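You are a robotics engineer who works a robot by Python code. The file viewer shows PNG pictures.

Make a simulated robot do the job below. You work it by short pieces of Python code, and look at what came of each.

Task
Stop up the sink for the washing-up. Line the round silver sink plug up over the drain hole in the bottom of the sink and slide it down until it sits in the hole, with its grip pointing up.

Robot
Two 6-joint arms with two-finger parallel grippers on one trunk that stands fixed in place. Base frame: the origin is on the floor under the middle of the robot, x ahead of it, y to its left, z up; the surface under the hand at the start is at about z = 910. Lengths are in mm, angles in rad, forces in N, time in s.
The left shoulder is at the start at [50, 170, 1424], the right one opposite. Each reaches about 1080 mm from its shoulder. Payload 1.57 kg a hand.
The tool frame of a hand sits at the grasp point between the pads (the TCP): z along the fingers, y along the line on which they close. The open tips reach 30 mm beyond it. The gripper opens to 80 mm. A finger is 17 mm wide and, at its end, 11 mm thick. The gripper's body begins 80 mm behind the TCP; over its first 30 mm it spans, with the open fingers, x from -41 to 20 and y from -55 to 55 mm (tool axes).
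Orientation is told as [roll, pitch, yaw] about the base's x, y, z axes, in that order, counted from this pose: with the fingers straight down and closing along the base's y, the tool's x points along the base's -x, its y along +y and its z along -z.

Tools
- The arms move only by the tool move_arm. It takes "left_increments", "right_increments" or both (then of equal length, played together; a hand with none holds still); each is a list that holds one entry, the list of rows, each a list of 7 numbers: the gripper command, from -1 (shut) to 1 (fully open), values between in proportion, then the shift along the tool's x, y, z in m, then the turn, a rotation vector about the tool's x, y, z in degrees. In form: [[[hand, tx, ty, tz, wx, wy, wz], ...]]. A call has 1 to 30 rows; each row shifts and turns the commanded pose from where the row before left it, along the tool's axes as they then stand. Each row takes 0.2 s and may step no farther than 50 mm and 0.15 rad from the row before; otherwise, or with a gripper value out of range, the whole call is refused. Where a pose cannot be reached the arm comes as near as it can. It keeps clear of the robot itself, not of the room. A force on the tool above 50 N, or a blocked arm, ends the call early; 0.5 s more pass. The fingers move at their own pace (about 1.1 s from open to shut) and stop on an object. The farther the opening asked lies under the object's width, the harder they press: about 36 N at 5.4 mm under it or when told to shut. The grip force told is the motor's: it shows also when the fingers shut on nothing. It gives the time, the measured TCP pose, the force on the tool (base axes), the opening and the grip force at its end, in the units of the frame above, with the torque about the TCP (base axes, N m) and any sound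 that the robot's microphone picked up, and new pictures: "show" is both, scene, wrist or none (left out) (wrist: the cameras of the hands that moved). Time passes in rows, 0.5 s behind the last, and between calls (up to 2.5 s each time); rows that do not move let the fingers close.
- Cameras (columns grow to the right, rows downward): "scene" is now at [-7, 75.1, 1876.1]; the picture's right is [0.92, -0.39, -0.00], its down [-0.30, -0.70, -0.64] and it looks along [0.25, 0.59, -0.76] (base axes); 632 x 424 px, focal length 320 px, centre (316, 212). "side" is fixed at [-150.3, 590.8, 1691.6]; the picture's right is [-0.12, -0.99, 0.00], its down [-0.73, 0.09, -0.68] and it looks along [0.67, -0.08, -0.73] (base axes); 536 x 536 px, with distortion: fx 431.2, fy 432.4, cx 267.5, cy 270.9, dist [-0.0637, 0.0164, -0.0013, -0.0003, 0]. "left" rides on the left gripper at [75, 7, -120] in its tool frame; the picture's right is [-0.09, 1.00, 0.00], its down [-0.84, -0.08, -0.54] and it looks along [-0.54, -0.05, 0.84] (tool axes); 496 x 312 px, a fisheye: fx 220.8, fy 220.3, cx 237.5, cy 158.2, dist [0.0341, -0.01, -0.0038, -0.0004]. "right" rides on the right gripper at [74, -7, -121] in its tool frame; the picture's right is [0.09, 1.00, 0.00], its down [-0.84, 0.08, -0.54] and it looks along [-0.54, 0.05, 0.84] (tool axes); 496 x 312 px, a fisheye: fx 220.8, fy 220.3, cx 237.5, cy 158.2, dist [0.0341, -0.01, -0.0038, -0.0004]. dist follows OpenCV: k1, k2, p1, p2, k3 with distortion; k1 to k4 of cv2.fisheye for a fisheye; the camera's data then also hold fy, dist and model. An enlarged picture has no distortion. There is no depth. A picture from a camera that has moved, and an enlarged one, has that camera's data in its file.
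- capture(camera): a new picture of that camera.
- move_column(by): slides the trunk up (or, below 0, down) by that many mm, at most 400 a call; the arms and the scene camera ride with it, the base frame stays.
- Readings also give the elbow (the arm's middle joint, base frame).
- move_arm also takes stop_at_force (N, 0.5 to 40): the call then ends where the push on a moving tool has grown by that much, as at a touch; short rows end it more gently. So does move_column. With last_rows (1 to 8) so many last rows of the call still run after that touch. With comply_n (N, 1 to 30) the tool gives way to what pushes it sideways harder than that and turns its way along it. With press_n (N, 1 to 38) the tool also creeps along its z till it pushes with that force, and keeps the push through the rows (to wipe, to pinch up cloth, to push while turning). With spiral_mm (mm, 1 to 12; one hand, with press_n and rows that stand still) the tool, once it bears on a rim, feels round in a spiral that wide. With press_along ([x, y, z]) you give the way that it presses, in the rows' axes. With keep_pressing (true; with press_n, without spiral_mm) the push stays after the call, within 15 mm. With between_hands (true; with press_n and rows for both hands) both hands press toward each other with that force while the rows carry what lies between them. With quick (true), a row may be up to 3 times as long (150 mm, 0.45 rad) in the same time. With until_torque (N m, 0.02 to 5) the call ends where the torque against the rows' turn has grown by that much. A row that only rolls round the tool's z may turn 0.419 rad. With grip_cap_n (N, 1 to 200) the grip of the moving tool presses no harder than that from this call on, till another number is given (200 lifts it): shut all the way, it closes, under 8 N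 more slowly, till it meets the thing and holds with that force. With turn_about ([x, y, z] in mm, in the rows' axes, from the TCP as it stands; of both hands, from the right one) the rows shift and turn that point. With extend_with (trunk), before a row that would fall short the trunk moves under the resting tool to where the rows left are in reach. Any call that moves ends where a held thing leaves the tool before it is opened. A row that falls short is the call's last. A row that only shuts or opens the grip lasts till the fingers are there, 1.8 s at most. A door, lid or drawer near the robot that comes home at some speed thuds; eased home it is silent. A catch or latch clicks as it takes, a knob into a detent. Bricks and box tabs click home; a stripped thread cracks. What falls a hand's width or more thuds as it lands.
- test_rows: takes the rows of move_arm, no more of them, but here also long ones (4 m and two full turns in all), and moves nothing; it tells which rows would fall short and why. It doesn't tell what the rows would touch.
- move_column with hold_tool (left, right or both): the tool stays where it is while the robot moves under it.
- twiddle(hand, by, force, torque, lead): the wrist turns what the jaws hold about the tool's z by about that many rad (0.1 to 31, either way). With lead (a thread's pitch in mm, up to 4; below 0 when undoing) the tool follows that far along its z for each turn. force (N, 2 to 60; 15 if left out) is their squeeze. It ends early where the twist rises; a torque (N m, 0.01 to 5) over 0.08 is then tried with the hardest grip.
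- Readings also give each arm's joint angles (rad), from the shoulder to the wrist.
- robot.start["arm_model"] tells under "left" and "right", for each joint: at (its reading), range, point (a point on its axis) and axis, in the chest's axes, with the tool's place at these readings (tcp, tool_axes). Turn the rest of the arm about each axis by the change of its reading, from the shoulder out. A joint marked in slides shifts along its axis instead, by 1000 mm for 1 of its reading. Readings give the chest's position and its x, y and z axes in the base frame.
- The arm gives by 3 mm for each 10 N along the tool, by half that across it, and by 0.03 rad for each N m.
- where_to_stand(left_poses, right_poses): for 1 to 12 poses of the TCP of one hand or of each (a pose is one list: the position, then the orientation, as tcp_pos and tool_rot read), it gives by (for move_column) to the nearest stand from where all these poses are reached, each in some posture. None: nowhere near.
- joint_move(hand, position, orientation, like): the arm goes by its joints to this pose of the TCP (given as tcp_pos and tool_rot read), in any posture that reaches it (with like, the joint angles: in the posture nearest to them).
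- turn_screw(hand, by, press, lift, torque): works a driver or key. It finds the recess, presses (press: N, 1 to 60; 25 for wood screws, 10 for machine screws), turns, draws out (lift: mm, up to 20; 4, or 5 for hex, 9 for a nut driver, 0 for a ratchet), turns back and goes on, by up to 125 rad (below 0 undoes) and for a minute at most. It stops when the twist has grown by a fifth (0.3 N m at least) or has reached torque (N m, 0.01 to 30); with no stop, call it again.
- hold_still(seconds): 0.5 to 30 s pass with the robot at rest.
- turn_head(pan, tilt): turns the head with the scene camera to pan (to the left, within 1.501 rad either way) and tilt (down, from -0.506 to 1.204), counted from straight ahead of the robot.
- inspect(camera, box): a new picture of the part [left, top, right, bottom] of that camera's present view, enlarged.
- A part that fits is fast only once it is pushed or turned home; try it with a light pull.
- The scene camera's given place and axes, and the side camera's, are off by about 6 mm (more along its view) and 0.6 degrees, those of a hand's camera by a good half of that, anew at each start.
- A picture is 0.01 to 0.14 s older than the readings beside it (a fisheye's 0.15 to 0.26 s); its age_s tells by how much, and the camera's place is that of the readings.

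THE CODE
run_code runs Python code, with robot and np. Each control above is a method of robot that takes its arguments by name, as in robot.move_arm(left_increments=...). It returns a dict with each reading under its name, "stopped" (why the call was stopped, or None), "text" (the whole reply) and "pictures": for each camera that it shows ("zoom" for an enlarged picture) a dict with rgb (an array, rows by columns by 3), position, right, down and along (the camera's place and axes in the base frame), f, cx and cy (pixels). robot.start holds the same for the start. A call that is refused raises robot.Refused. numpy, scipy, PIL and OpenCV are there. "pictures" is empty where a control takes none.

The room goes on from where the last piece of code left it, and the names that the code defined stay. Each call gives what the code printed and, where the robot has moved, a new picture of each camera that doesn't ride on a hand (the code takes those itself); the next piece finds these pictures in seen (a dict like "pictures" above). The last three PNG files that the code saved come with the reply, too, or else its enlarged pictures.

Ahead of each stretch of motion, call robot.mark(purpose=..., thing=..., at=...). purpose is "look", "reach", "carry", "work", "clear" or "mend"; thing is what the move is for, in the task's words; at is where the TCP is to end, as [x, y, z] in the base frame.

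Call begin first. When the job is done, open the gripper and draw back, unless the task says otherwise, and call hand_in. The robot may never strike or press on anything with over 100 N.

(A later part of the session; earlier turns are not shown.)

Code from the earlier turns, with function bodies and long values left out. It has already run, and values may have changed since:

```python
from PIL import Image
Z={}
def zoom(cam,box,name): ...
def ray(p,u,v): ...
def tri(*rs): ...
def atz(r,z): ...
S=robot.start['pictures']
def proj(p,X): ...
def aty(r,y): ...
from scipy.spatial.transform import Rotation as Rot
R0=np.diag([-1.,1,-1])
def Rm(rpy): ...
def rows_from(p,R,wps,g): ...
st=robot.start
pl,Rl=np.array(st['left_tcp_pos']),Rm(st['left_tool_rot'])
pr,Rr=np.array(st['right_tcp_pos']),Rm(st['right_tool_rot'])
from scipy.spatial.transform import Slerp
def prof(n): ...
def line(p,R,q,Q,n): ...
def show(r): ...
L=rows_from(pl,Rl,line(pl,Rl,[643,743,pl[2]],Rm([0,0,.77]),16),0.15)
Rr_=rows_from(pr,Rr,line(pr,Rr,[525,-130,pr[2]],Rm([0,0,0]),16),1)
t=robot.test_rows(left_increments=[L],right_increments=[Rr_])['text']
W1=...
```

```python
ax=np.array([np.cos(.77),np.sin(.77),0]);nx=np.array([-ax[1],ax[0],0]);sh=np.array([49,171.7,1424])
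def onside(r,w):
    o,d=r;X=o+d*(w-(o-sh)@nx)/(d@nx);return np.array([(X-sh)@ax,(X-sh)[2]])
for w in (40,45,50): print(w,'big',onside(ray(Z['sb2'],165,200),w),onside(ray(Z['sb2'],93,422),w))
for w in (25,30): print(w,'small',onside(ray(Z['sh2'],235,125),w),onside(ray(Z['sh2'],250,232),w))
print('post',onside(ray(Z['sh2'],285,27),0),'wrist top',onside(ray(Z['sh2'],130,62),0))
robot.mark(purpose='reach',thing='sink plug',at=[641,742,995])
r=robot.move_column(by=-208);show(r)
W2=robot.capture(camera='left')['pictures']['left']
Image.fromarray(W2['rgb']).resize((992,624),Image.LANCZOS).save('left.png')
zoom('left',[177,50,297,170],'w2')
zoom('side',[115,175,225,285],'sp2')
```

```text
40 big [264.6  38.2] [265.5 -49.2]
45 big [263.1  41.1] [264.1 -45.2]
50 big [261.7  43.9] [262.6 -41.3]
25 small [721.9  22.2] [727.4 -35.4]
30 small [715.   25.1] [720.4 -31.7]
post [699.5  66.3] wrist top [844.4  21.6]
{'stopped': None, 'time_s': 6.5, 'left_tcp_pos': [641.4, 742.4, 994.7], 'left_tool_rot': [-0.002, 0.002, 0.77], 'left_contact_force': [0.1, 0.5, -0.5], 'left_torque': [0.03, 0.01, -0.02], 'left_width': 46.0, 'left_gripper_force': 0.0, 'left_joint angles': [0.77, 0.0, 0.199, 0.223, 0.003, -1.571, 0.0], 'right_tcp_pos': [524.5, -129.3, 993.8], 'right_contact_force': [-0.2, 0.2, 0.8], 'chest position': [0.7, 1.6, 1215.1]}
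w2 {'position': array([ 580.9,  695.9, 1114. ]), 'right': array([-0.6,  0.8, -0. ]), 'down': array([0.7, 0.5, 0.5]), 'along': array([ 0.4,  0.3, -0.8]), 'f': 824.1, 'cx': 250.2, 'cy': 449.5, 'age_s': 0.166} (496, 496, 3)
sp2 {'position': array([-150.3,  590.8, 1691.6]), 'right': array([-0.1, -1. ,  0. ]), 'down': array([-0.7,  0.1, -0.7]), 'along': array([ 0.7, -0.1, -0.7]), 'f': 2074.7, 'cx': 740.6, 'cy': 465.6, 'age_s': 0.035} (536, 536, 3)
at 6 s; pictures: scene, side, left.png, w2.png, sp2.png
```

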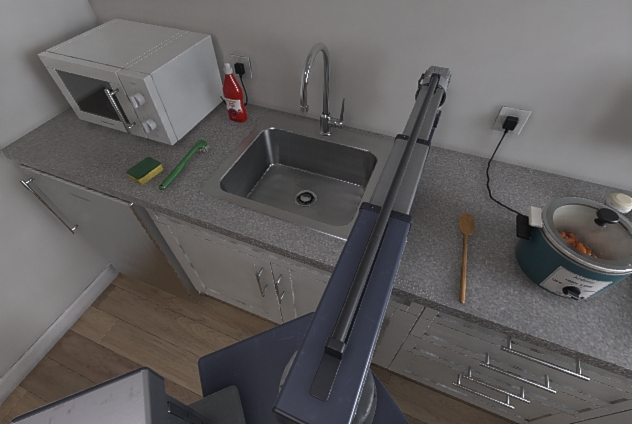

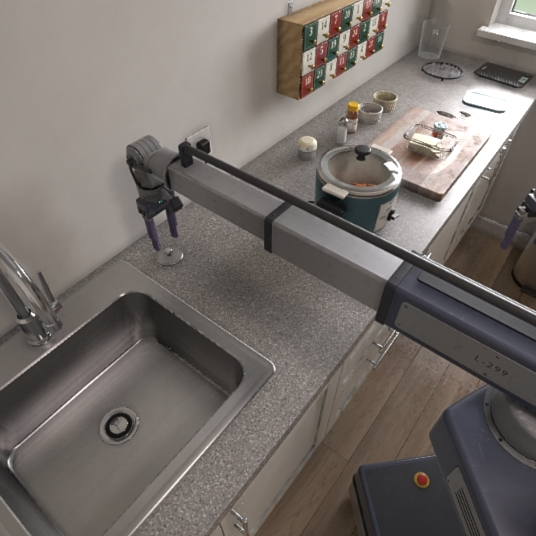

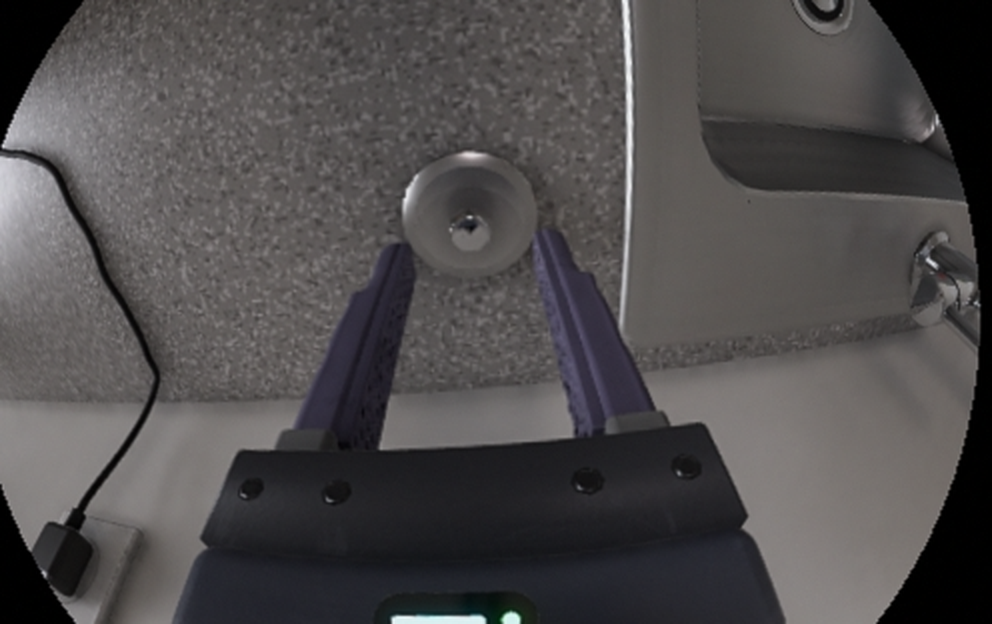

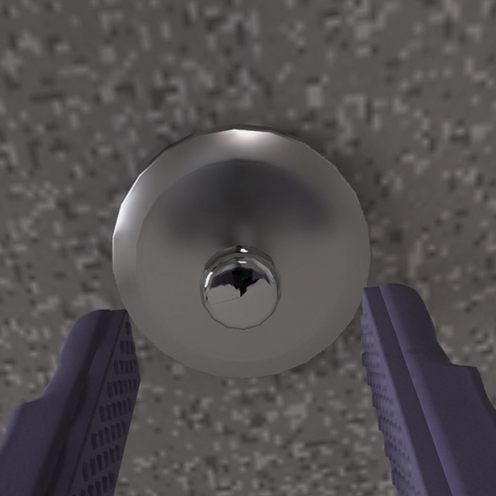

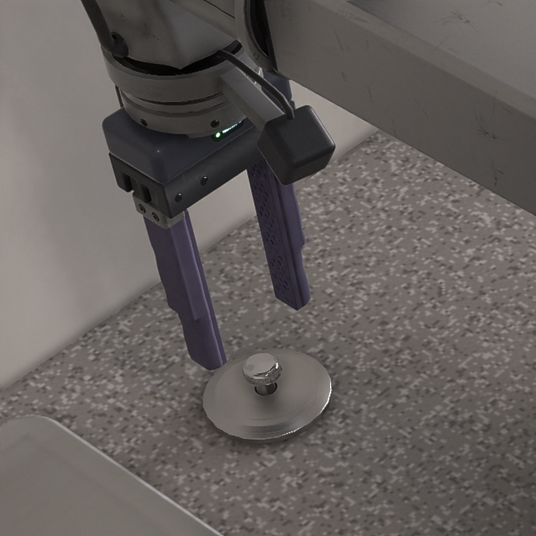

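```python
def pose(r): return np.array(r['left_tcp_pos']),Rm(r['left_tool_rot'])
p,R=pose(r)
for y in (23,34,-23,-34):
    for x in (-6,6):
        X=p+R@np.array([x,y,30]);print((x,y),proj(Z['sp2'],X),proj(Z['w2'],X))
print('knob w1w2',tri(ray(Z['w1'],247,264),ray(Z['w2'],241,294)))
print('disc w1w2',tri(ray(Z['w1'],247,248),ray(Z['w2'],241,252)))
print('knob w2 side',tri(ray(Z['w2'],241,294),ray(Z['sp2'],260,366)))
for z in (905,910,915,920,925):
    print(z,np.linalg.norm(atz(ray(Z['w1'],159,248),z)-atz(ray(Z['w1'],335,248),z)),np.linalg.norm(atz(ray(Z['w2'],112,252),z)-atz(ray(Z['w2'],371,250),z)))
zoom('side',[140,220,195,275],'sp3')
zoom('left',[197,80,277,160],'w2b')
zoom('left',[385,0,440,40],'wd2')
for y in (23,34,-23,-34):
    for x in (-6,6):
        X=p+R@np.array([x,y,30]);print((x,y),proj(Z['sp3'],X),proj(Z['w2b'],X))
```

```text
(-6, 23) [220.7 345.9] [358.7 383.8]
(6, 23) [236.6 356.4] [357.3 330.3]
(-6, 34) [203.9 357.8] [412.7 379.4]
(6, 34) [219.9 368.4] [413.5 325.5]
(-6, -23) [288.7 297.8] [136.8 402.2]
(6, -23) [304.7 307.8] [126.7 350.1]
(-6, -34) [304.6 286.6] [ 84.7 406.5]
(6, -34) [320.5 296.5] [ 72.5 354.8]
knob w1w2 (array([644.5, 742.8, 919.1]), [np.float64(0.32167834490349), np.float64(0.3216783449033853)])
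disc w1w2 (array([644.7, 742.6, 888.2]), [np.float64(0.2079900813581421), np.float64(0.20799008135840402)])
knob w2 side (array([638.6, 743.3, 938.5]), [np.float64(4.795813498550064), np.float64(4.795813498550033)])
905 67.13672479836016 67.63329658355117
910 66.33403798824109 66.01527513418398
915 65.53135117812204 64.39725368481669
920 64.7286643680029 62.77923223544942
925 63.92597755788384 61.16121078608214
sp3 {'position': array([-150.3,  590.8, 1691.6]), 'right': array([-0.1, -1. ,  0. ]), 'down': array([-0.7,  0.1, -0.7]), 'along': array([ 0.7, -0.1, -0.7]), 'f': 4158.8, 'cx': 1236.3, 'cy': 493.4, 'age_s': 0.035} (536, 536, 3)
w2b {'position': array([ 580.9,  695.9, 1114. ]), 'right': array([-0.6,  0.8, -0. ]), 'down': array([0.7, 0.5, 0.5]), 'along': array([ 0.4,  0.3, -0.8]), 'f': 1301.7, 'cx': 250.8, 'cy': 485.3, 'age_s': 0.166} (496, 496, 3)
wd2 {'position': array([ 580.9,  695.9, 1114. ]), 'right': array([-0.6,  0.8, -0. ]), 'down': array([0.7, 0.5, 0.5]), 'along': array([ 0.4,  0.3, -0.8]), 'f': 343.7, 'cx': -241.3, 'cy': 737.0, 'age_s': 0.166} (496, 496, 3)
(-6, 23) [194.1 253.5] [422.2 381.6]
(6, 23) [226.1 274.5] [420. 297.]
(-6, 34) [160.5 277.3] [507.5 374.5]
(6, 34) [192.5 298.5] [508.7 289.4]
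(-6, -23) [330.5 157. ] [ 71.7 410.6]
(6, -23) [362.5 177. ] [ 55.7 328.4]
(-6, -34) [362.3 134.5] [-10.7 417.4]
(6, -34) [394.2 154.3] [-29.8 335.7]
at 6 s; pictures: sp3.png, w2b.png, wd2.png
```

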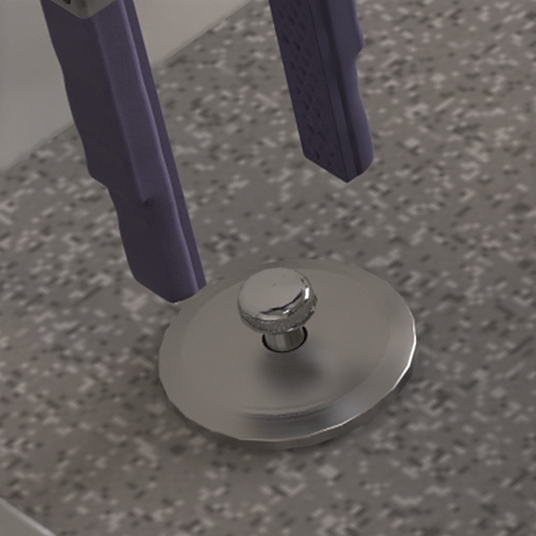

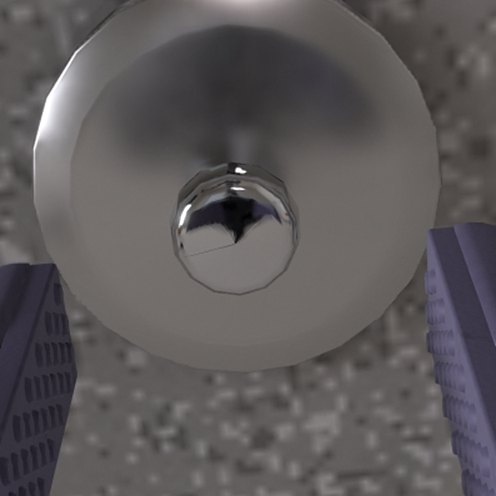

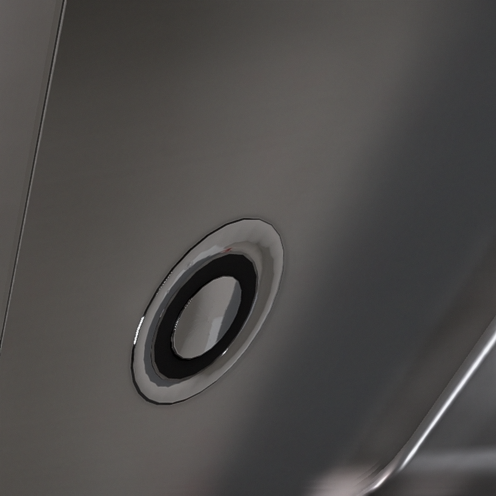

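```python
def shift_for(pic,pairs):
    ds=[]
    for uv,X in pairs:
        o,d=ray(pic,*uv);v=X-o;ds.append(v-d*(v@d))
    return np.mean(ds,0),np.array(ds)
T=lambda x,y,z=30:p+R@np.array([x,y,z])
ds,all_=shift_for(Z['sp3'],[((133,277),T(-8,33)),((172,302),T(8,33)),((205,287),T(8.5,23)),((304,155),T(-8.5,-23)),((348,181),T(8.5,-23)),((372,165),T(8,-33))]);print(ds,all_)
dw,all_=shift_for(Z['w2b'],[((428,229),T(8.5,23)),((55,264),T(8.5,-23))]);print(dw,R.T@dw,all_)
def sray(pic,uv,d): o,dd=ray(pic,*uv);return o+d,dd
for nm,a,b in [('knob top',('w2b',(236,240)),(275,289)),('disc',('w2',(241,252)),(288,349))]:
    X,e=tri(sray(Z[a[0]],a[1],dw),sray(Z['sp3'],b,ds));print(nm,X,e,R.T@(X-p))
X0,_=tri(sray(Z['w2b'],(236,240),dw),sray(Z['sp3'],(275,289),ds))
def zon(rr,xy):
    X,e=tri(rr,(np.array([xy[0],xy[1],0.]),np.array([0,0,1.])));return X[2]
for nm,uv in dict(top=(275,289),knobmid=(278,303),stembase=(285,337),disc=(288,349)).items(): print(nm,zon(sray(Z['sp3'],uv,ds),X0))
print('rim corner',tri(sray(W2,(624/2,343/2),dw),sray(Z['ss'],(217,67),ds)))
print('drain',tri(sray(Z['wd2'],(208,311),dw),sray(Z['sd'],(261,271),ds)))
```

```text
[ 1.  -6.1 -0.2] [[ 1.4 -6.2 -0.1]
 [ 0.9 -6.9 -0.8]
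 [ 1.9 -6.9  0.4]
 [ 0.7 -5.  -0.3]
 [ 0.2 -5.3 -0.7]
 [ 1.2 -6.3  0.2]]
[4.7 2.9 2.2] [-5.4 -1.2 -2.2] [[4.9 2.8 2.1]
 [4.4 2.9 2.3]]
knob top [643.8 742.  937.4] [np.float64(0.1181853473598196), np.float64(0.11818534736002649)] [-1.5 -1.9 57.3]
disc [641.7 740.9 917.3] [np.float64(0.8288215295740583), np.float64(0.8288215295737986)] [ 0.7 -1.1 77.4]
top 937.373378564605
knobmid 932.3146615086484
stembase 919.9053054350799
disc 915.4345922004667
rim corner (array([648.2, 862.5, 910.4]), [np.float64(0.04234994101776785), np.float64(0.0423499410178118)])
drain (array([285.9, 874.7, 740.1]), [np.float64(1.185766084793304), np.float64(1.1857660847936444)])
at 6 s; pictures: none, as the robot has not moved
```

```python
robot.mark(purpose='reach',thing='sink plug',at=[643,742,954])
r=robot.move_column(by=-41,stop_at_force=5);show(r)
print(r['text'])
zoom('side',[135,215,205,285],'sp4')
zoom('left',[177,60,297,180],'w3')
```

```text
{'stopped': None, 'time_s': 9.6, 'left_tcp_pos': [642.8, 743.0, 953.9], 'left_tool_rot': [-0.002, 0.002, 0.77], 'left_contact_force': [-0.1, 0.1, 0.1], 'left_torque': [0.01, 0.02, 0.03], 'left_width': 46.0, 'left_gripper_force': 0.0, 'left_joint angles': [0.77, 0.0, 0.199, 0.223, 0.003, -1.571, 0.0], 'right_tcp_pos': [525.2, -130.9, 954.3], 'right_contact_force': [0.1, -0.1, 0.3], 'chest position': [-0.0, 0.2, 1175.6]}
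time_s: 9.6
left_tcp_pos: [642.8, 743.0, 953.9]
left_tool_rot: [-0.002, 0.002, 0.77]
left_contact_force: [-0.1, 0.1, 0.1]
left_torque: [0.01, 0.02, 0.03]
left_width: 46.0
left_gripper_force: 0.0
left_joint angles: [0.77, 0.0, 0.199, 0.223, 0.003, -1.571, 0.0]
left_elbow: [569.6, 674.3, 1174.6]
right_tcp_pos: [525.2, -130.9, 954.3]
right_tool_rot: [-0.001, 0.003, -0.001]
right_contact_force: [0.1, -0.1, 0.3]
right_torque: [-0.01, -0.02, 0.01]
right_width: 79.9
right_gripper_force: 0.2
right_joint angles: [-0.084, 0.0, 0.021, 0.054, 0.0, -1.571, 0.084]
right_elbow: [427.7, -137.9, 1176.1]
trunk travel left (down, up): [-680.0, 290.0]
chest position: [-0.0, 0.2, 1175.6]
chest axes: [[1.0, 0.0, -0.0004], [0.0, 1.0, -0.0009], [0.0004, 0.0009, 1.0]]
head pan, tilt: [1.171, 0.871]
sp4 {'position': array([-150.3,  590.8, 1691.6]), 'right': array([-0.1, -1. ,  0. ]), 'down': array([-0.7,  0.1, -0.7]), 'along': array([ 0.7, -0.1, -0.7]), 'f': 3265.9, 'cx': 1009.6, 'cy': 426.5, 'age_s': 0.039} (536, 536, 3)
w3 {'position': array([ 582.3,  696.4, 1073.5]), 'right': array([-0.6,  0.8, -0. ]), 'down': array([0.7, 0.5, 0.5]), 'along': array([ 0.4,  0.3, -0.8]), 'f': 836.1, 'cx': 250.0, 'cy': 408.8, 'age_s': 0.17} (496, 496, 3)
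at 10 s; pictures: scene, side, sp4.png, w3.png
```

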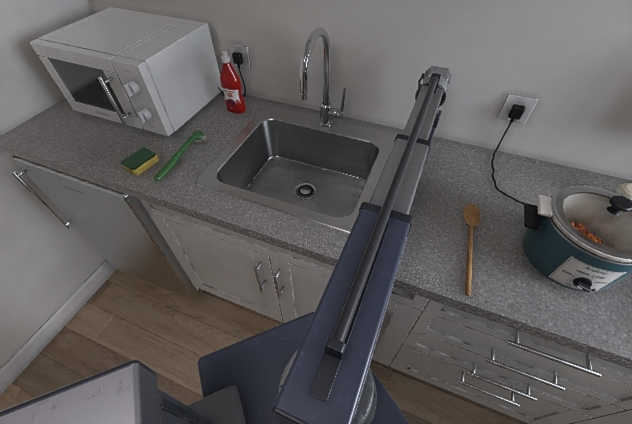

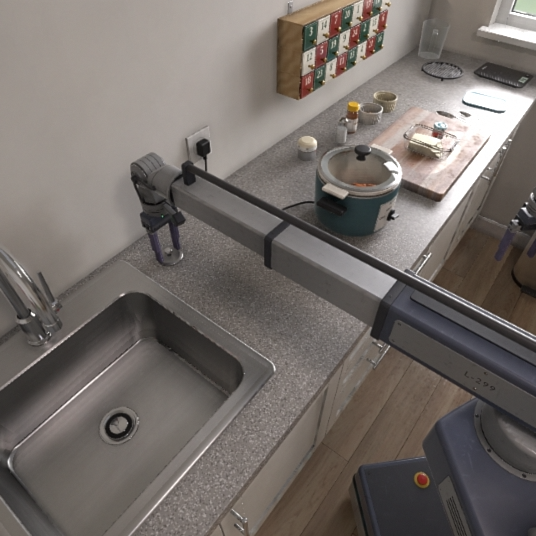

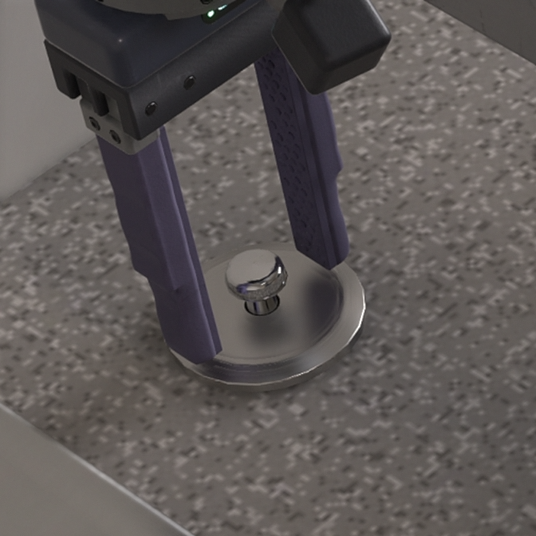

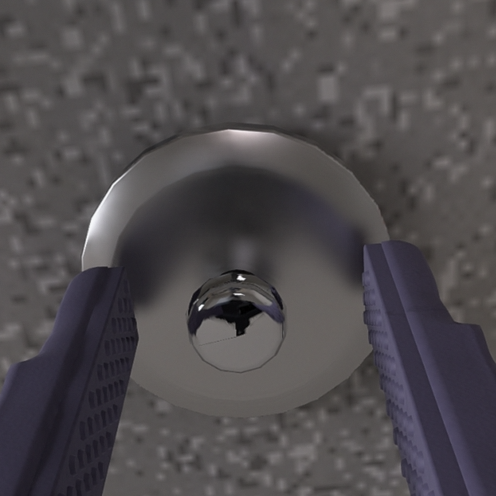

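```python
p,R=pose(r)
ds2,_=shift_for(Z['sp4'],[((168,342),T(-8,33)),((198,363),T(8,33)),((221,353),T(8.5,23)),((297,250),T(-8.5,-23)),((331,270),T(8.5,-23)),((349,256),T(8,-33))])
dw2,_=shift_for(Z['w3'],[((363,244),T(8.5,23)),((122,267),T(8.5,-23))])
X,e=tri(sray(Z['w3'],(237,332),dw2),sray(Z['sp4'],(252,269),ds2));off=R.T@(X-p);print(ds2,dw2,X,e,off)
robot.mark(purpose='reach',thing='sink plug',at=[644,742,954])
r=robot.move_arm(left_increments=[[[-0.2,float(np.clip(off[0],-2,2))/1000,float(np.clip(off[1],-3,3))/1000,0,0,0,0],[-1,0,0,0,0,0,0]]]);show(r)
if 12<r['left_width']<23:
    zoom('left',[177,60,297,180],'w4a')
    robot.mark(purpose='carry',thing='sink plug',at=[644,742,999])
    r=robot.move_column(by=45);show(r)
zoom('side',[130,200,200,270],'sp5')
zoom('left',[177,60,297,180],'w4')
```

```text
[ 1.3 -5.7  0.1] [4.5 3.2 2.2] [645.8 743.5 934.7] [np.float64(0.2450695477024135), np.float64(0.24506954770235248)] [-2.5 -1.7 19.2]
{'stopped': None, 'time_s': 10.6, 'left_tcp_pos': [644.3, 742.7, 952.8], 'left_tool_rot': [-0.004, 0.004, 0.77], 'left_contact_force': [0.6, -0.4, 0.1], 'left_torque': [0.0, -0.04, 0.01], 'left_width': 19.3, 'left_gripper_force': 36.0, 'left_joint angles': [0.768, 0.0, 0.201, 0.223, 0.003, -1.573, 0.002], 'right_tcp_pos': [525.2, -131.0, 954.4], 'right_contact_force': [-0.9, -0.3, 0.0], 'chest position': [-0.1, 0.2, 1175.6]}
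w4a {'position': array([ 584.5,  696. , 1073.7]), 'right': array([-0.6,  0.8, -0. ]), 'down': array([0.7, 0.5, 0.5]), 'along': array([ 0.4,  0.3, -0.8]), 'f': 836.1, 'cx': 250.0, 'cy': 408.8, 'age_s': 0.168} (496, 496, 3)
{'stopped': None, 'time_s': 11.8, 'left_tcp_pos': [644.2, 743.1, 998.8], 'left_tool_rot': [-0.002, 0.004, 0.77], 'left_contact_force': [0.5, 0.2, -0.2], 'left_torque': [-0.03, -0.02, 0.0], 'left_width': 19.3, 'left_gripper_force': 36.2, 'left_joint angles': [0.768, 0.0, 0.201, 0.223, 0.003, -1.573, 0.002], 'right_tcp_pos': [525.1, -129.5, 1000.3], 'right_contact_force': [0.4, 0.4, 0.9], 'chest position': [-0.2, 0.8, 1219.7]}
sp5 {'position': array([-150.3,  590.8, 1691.6]), 'right': array([-0.1, -1. ,  0. ]), 'down': array([-0.7,  0.1, -0.7]), 'along': array([ 0.7, -0.1, -0.7]), 'f': 3258.1, 'cx': 1046.5, 'cy': 540.0, 'age_s': 0.021} (536, 536, 3)
w4 {'position': array([ 584.5,  696.5, 1119. ]), 'right': array([-0.6,  0.8, -0. ]), 'down': array([0.7, 0.5, 0.5]), 'along': array([ 0.4,  0.3, -0.8]), 'f': 836.1, 'cx': 250.0, 'cy': 408.8, 'age_s': 0.185} (496, 496, 3)
at 12 s; pictures: scene, side, w4a.png, sp5.png, w4.png
```

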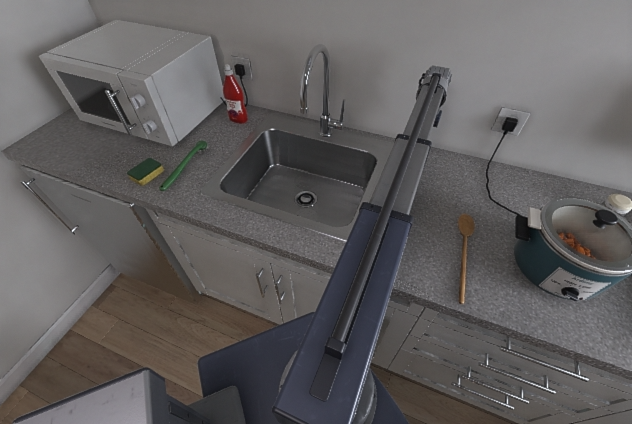

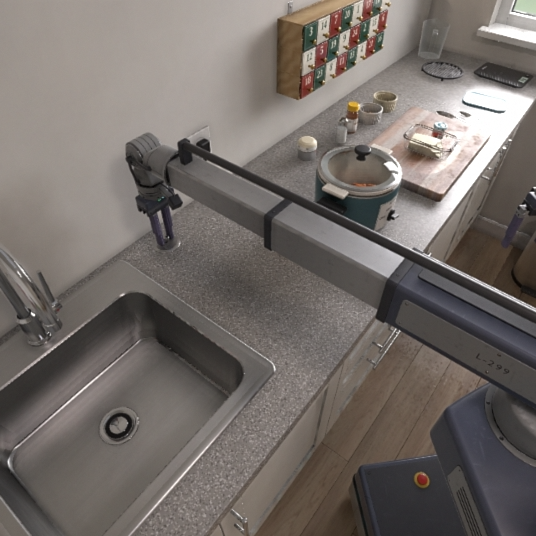

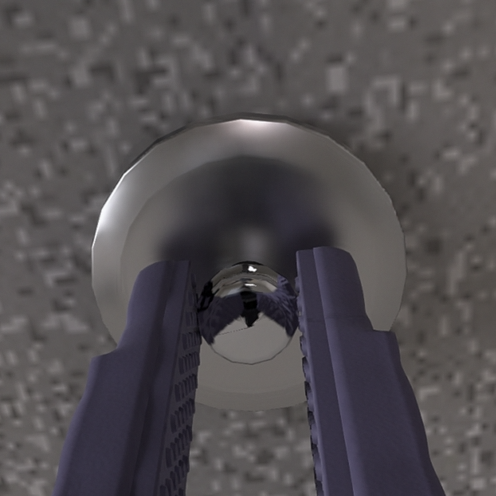

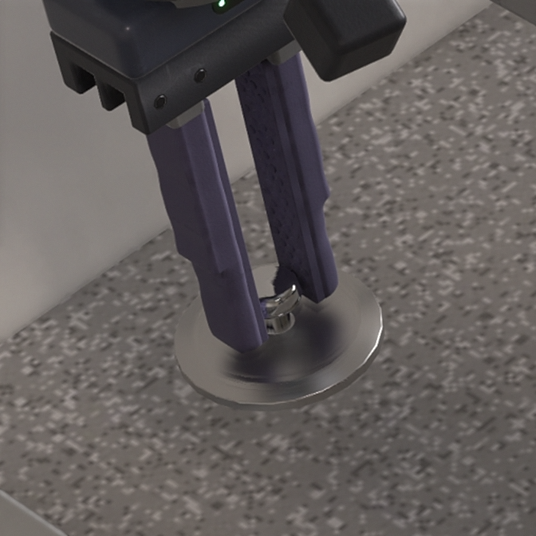

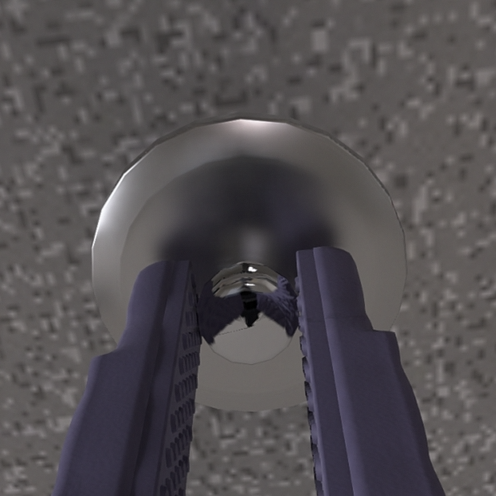

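```python
zoom('scene',[260,35,380,145],'ct')
zoom('side',[0,260,100,360],'st')
zoom('scene',[277,178,337,218],'cd2')
```

```text
ct {'position': array([  -7.7,   76.1, 1672.5]), 'right': array([ 0.9, -0.4, -0. ]), 'down': array([-0.3, -0.7, -0.6]), 'along': array([ 0.3,  0.6, -0.8]), 'f': 1231.4, 'cx': 300.6, 'cy': 682.3, 'age_s': 0.024} (424, 632, 3)
st {'position': array([-150.3,  590.8, 1691.6]), 'right': array([-0.1, -1. ,  0. ]), 'down': array([-0.7,  0.1, -0.7]), 'along': array([ 0.7, -0.1, -0.7]), 'f': 2191.9, 'cx': 1394.9, 'cy': 63.3, 'age_s': 0.021} (536, 536, 3)
cd2 {'position': array([  -7.7,   76.1, 1672.5]), 'right': array([ 0.9, -0.4, -0. ]), 'down': array([-0.3, -0.7, -0.6]), 'along': array([ 0.3,  0.6, -0.8]), 'f': 3365.0, 'cx': 410.8, 'cy': 359.5, 'age_s': 0.024} (424, 632, 3)
at 12 s; pictures: ct.png, st.png, cd2.png
```

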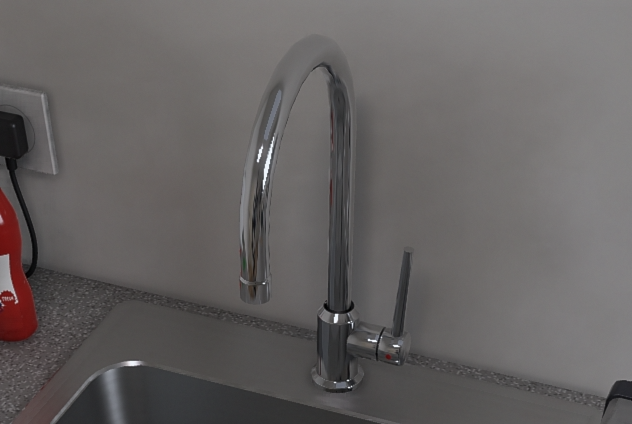

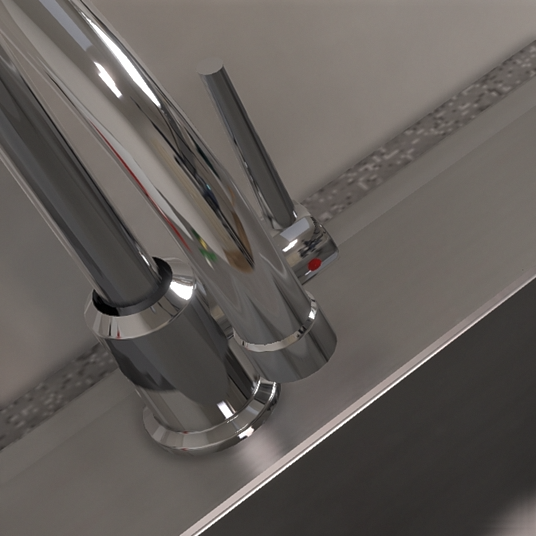

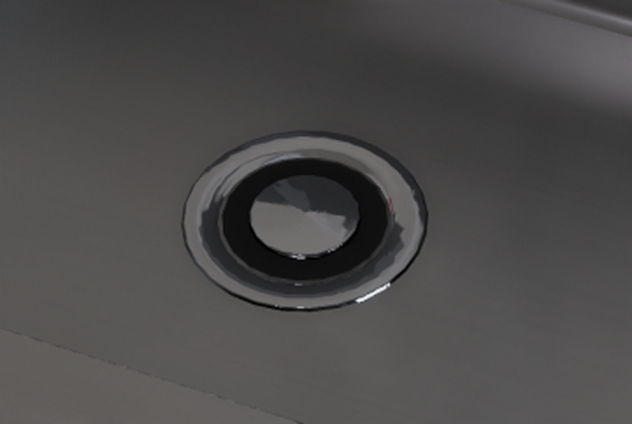

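```python
dc,_=shift_for(Z['cp'],[((317,185),np.array([644.5,742.5,936]))]);print(dc)
sp_,e=tri(sray(Z['ct'],(255,294),dc),sray(Z['st'],(293,346),ds));print('spout',sp_,e)
print('lever',tri(sray(Z['ct'],(409,250),dc),sray(Z['st'],(210,66),ds)))
print('drain',tri(sray(Z['cd2'],(305,220),dc),sray(Z['sd'],(261,271),ds),sray(Z['cd'],(305,203),dc),sray(Z['wd2'],(208,311),dw)))
p,R=pose(r)
R=Rm([0,0,.77])
A=np.array([302,757,p[2]])
print('dist to spout',np.linalg.norm((A-sp_)[:2]))
L=rows_from(p,R,line(p,R,A,Rm([0,0,1.17]),12),-1)
t=robot.test_rows(left_increments=[L])['text'];print(t)
if 'every row' in t and np.linalg.norm((A-sp_)[:2])>115:
    robot.mark(purpose='carry',thing='sink plug',at=[302,757,999])
    r=robot.move_arm(left_increments=[L]);show(r)
    W5=robot.capture(camera='left')['pictures']['left']
    Image.fromarray(W5['rgb']).resize((992,624),Image.LANCZOS).save('left.png')
    print(proj(W5,[286,875,740]))
```

```text
[-4.6  2.5 -1.4]
spout [ 287.5  879.5 1129. ] [np.float64(0.4256195480173609), np.float64(0.4256195480175671)]
lever (array([ 468.8,  968.6, 1075.5]), [np.float64(0.6689943713006449), np.float64(0.6689943713007641)])
drain (array([283.8, 876. , 740.2]), [np.float64(2.546714001427756), np.float64(2.214146529936757), np.float64(1.6495918255829882), np.float64(2.7103338840995153)])
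dist to spout 123.3408785875301
every row is in reach
{'stopped': None, 'time_s': 14.5, 'left_tcp_pos': [301.8, 756.1, 998.2], 'left_tool_rot': [-0.001, 0.004, 1.172], 'left_contact_force': [1.0, 0.4, 0.2], 'left_torque': [-0.02, 0.03, 0.0], 'left_width': 19.3, 'left_gripper_force': 36.7, 'left_joint angles': [1.166, 0.0, 0.108, 0.129, 0.0, -1.574, 0.007], 'right_tcp_pos': [523.5, -129.4, 999.6], 'right_contact_force': [-0.4, -0.2, -0.1], 'chest position': [-0.4, 1.0, 1218.8]}
[273.9 127.6]
at 15 s; pictures: scene, side, left.png
```

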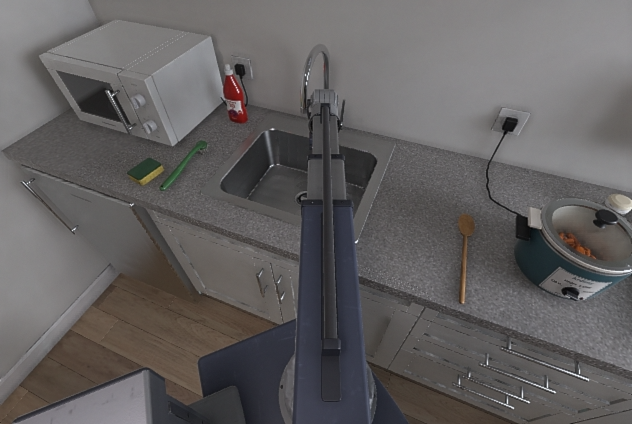

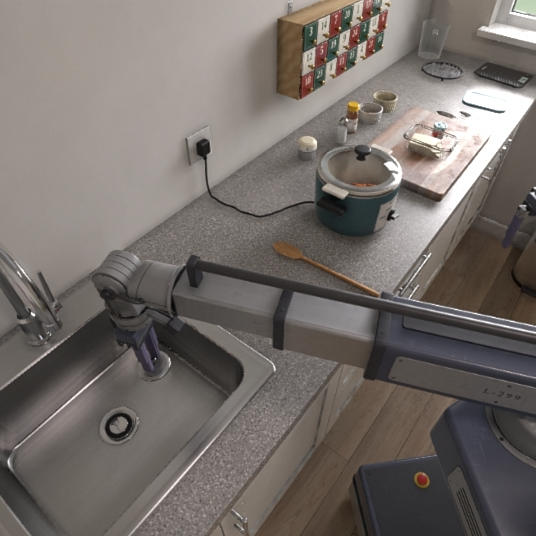

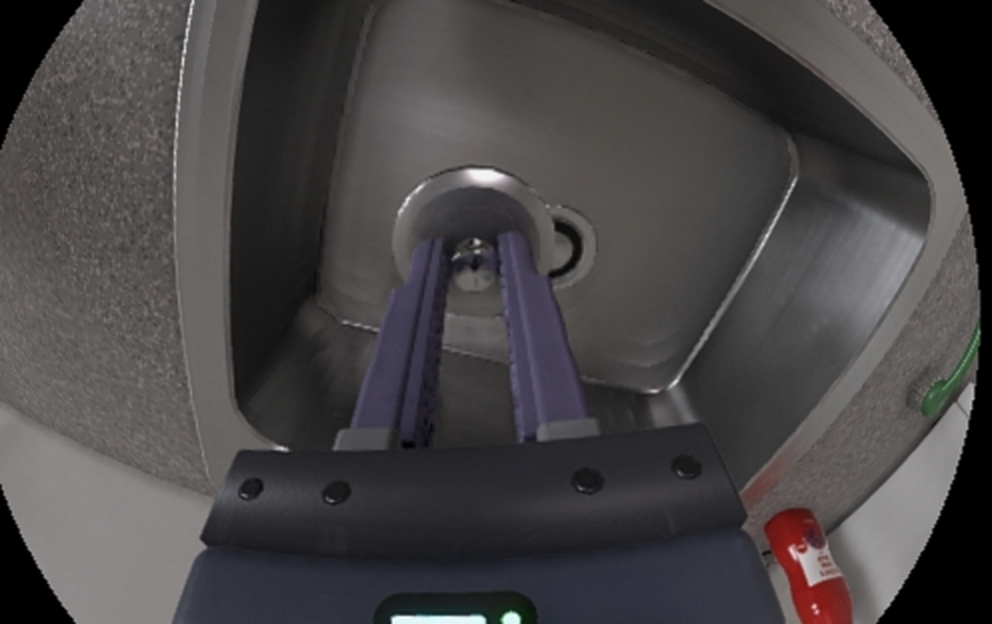

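```python
r5=r
zoom('side',[120,325,190,395],'sp6')
zoom('left',[187,65,307,185],'w5')
robot.mark(purpose='carry',thing='sink plug',at=[302,757,818])
r=robot.move_column(by=-180);show(r);r6=r
W6=robot.capture(camera='left')['pictures']['left']
Image.fromarray(W6['rgb']).resize((992,624),Image.LANCZOS).save('left.png')
zoom('side',[90,350,210,470],'sp7')
u,v=proj(W6,[286,875,740]);print(u,v)
zoom('left',[int(u-45),int(v-50),int(u+45),int(v+40)],'w6')
```

```text
sp6 {'position': array([-150.3,  590.8, 1691.6]), 'right': array([-0.1, -1. ,  0. ]), 'down': array([-0.7,  0.1, -0.7]), 'along': array([ 0.7, -0.1, -0.7]), 'f': 3223.7, 'cx': 1117.1, 'cy': -403.7, 'age_s': 0.051} (536, 536, 3)
w5 {'position': array([ 264.9,  690.1, 1118.6]), 'right': array([-0.9,  0.5, -0. ]), 'down': array([0.4, 0.7, 0.5]), 'along': array([ 0.3,  0.5, -0.8]), 'f': 840.2, 'cx': 206.6, 'cy': 389.0, 'age_s': 0.182} (496, 496, 3)
{'stopped': None, 'time_s': 17.2, 'left_tcp_pos': [301.8, 755.7, 820.1], 'left_tool_rot': [0.002, 0.004, 1.172], 'left_contact_force': [-0.4, -0.3, -0.2], 'left_torque': [0.0, 0.0, 0.01], 'left_width': 19.3, 'left_gripper_force': 36.3, 'left_joint angles': [1.164, 0.0, 0.108, 0.129, 0.0, -1.574, 0.007], 'right_tcp_pos': [524.1, -129.6, 819.7], 'right_contact_force': [-0.2, 0.6, 0.2], 'chest position': [-0.5, 1.5, 1039.6]}
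sp7 {'position': array([-150.3,  590.8, 1691.6]), 'right': array([-0.1, -1. ,  0. ]), 'down': array([-0.7,  0.1, -0.7]), 'along': array([ 0.7, -0.1, -0.7]), 'f': 1857.7, 'cx': 783.6, 'cy': -341.2, 'age_s': 0.031} (536, 536, 3)
294.41248471837207 188.4960075518068
w6 {'position': array([266.4, 691.6, 939.3]), 'right': array([-0.9,  0.5,  0. ]), 'down': array([0.4, 0.7, 0.5]), 'along': array([ 0.3,  0.5, -0.8]), 'f': 1087.7, 'cx': -57.2, 'cy': 110.5, 'age_s': 0.161} (496, 496, 3)
at 17 s; pictures: scene, side, left.png, sp7.png, w6.png
```

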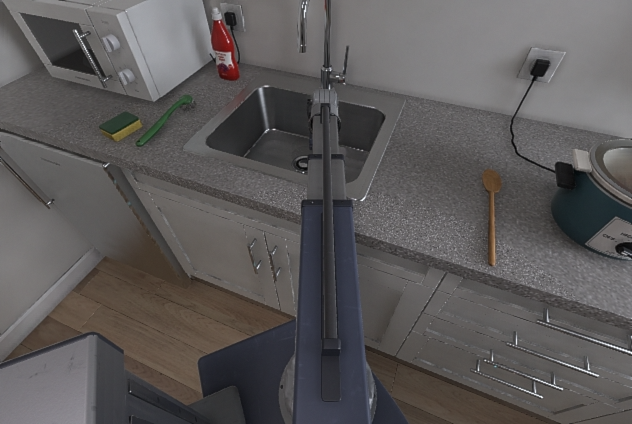

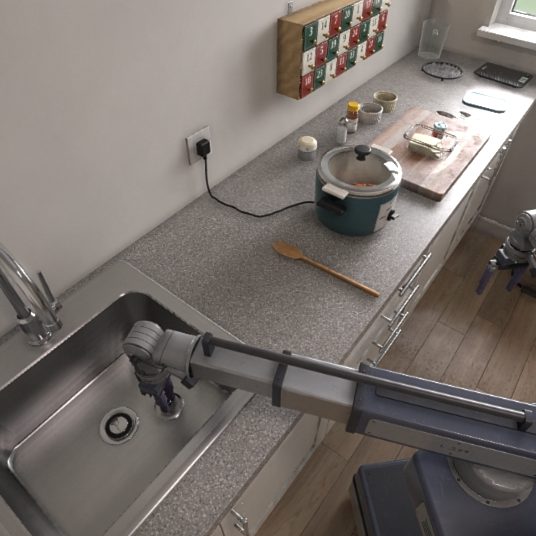

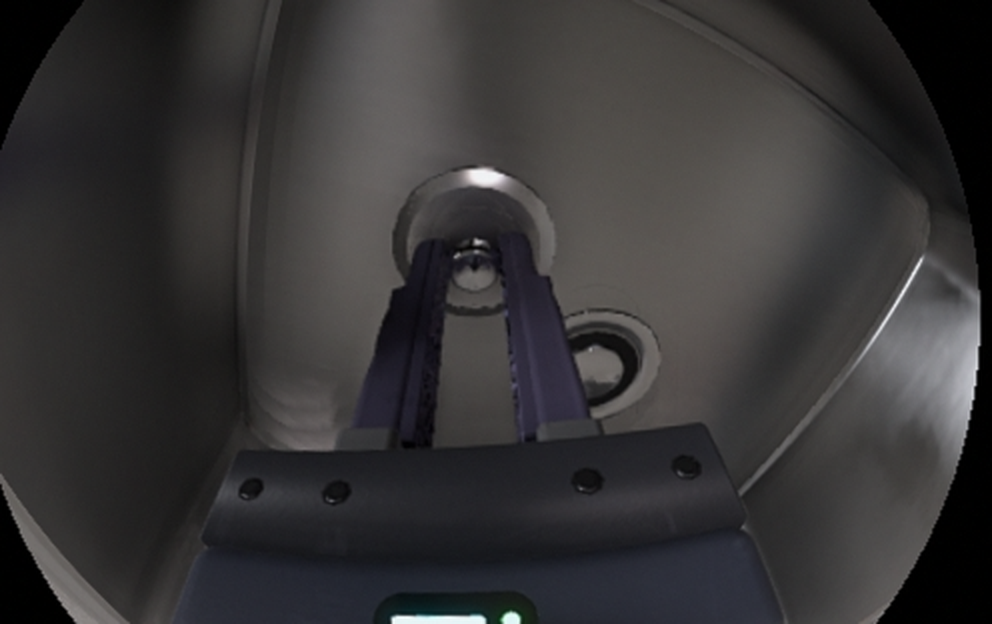

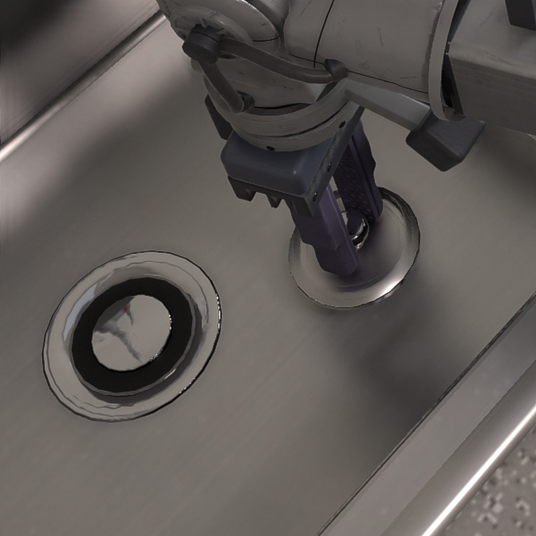

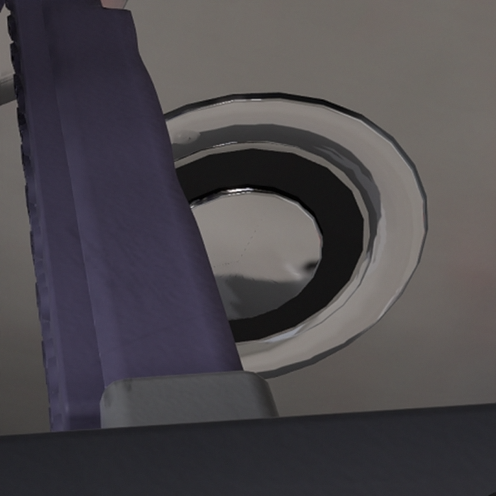

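```python
from scipy.optimize import least_squares
from scipy.ndimage import map_coordinates,gaussian_filter
from PIL import ImageDraw
zoom('left',[177,60,297,180],'w6p')
Dw=[(166,113),(200,101),(250,94),(300,98),(347,111),(388,135),(416,167),(428,215),(420,262),(398,297),(365,330),(322,358),(275,376)]
Ds=[(42,350),(50,322),(68,291),(97,267),(130,253),(160,251),(190,261),(212,283),(222,315),(216,345),(198,378),(170,404),(140,418),(105,421),(72,410),(50,385)]
Ps=[(289,255),(293,280),(310,299),(340,308),(372,302),(400,284),(416,258),(420,232),(412,208),(395,192),(380,187)]
Pw=[(92,255),(100,215),(125,172),(160,142),(200,125),(245,119),(295,124),(340,146),(378,180),(400,220),(407,262),(402,305),(215,407),(255,411),(295,406)]
p,R=pose(r)
dwt=np.array([-5.4,-1.0,-2.2]);dw6=R@dwt
def circ(pic,pts,z,d=np.zeros(3)):
    P=np.array([atz(sray(pic,uv,d),z)[:2] for uv in pts])
    s=least_squares(lambda c:np.linalg.norm(P-c[:2],axis=1)-c[2],[*P.mean(0),30]);return np.r_[s.x,z,np.std(s.fun)]
print(p)
for z in (776,779,782,785): print('plug',circ(Z['w6p'],Pw,z,dw6),circ(Z['sp7'],Ps,z,ds))
for z in (730,735,740,745): print('drain',circ(Z['w6'],Dw,z,dw6),circ(Z['sp7'],Ds,z,ds))
for nm,pts in [('w6p',Pw),('w6',Dw),('sp7',Ds+Ps)]:
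    im=Image.fromarray(Z[nm]['rgb']);im=im.resize((im.width*2,im.height*2),Image.LANCZOS);d=ImageDraw.Draw(im)
    for u,v in pts:d.ellipse([2*u-2,2*v-2,2*u+2,2*v+2],fill='red')
    im.save(nm+'.png')
```

```text
w6p {'position': array([266.4, 691.6, 939.3]), 'right': array([-0.9,  0.5,  0. ]), 'down': array([0.4, 0.7, 0.5]), 'along': array([ 0.3,  0.5, -0.8]), 'f': 836.1, 'cx': 250.0, 'cy': 408.8, 'age_s': 0.161} (496, 496, 3)
[301.8 755.7 820.1]
plug [303.7 760.6  33.6 776.    0.2] [305.5 755.7  33.9 776.    0.3]
plug [303.1 759.4  33.  779.    0.2] [304.1 755.2  33.7 779.    0.3]
plug [302.5 758.2  32.4 782.    0.2] [302.6 754.6  33.6 782.    0.3]
plug [301.9 757.1  31.7 785.    0.2] [301.1 754.1  33.5 785.    0.3]
drain [287.8 887.7  47.  730.    0.3] [292.3 878.6  45.9 730.    0.4]
drain [287.4 883.2  45.9 735.    0.3] [290.  877.1  45.7 735.    0.4]
drain [287.  878.7  44.8 740.    0.3] [287.7 875.6  45.5 740.    0.3]
drain [286.5 874.1  43.7 745.    0.3] [285.4 874.1  45.2 745.    0.3]
at 17 s; pictures: w6p.png, w6.png, sp7.png
```

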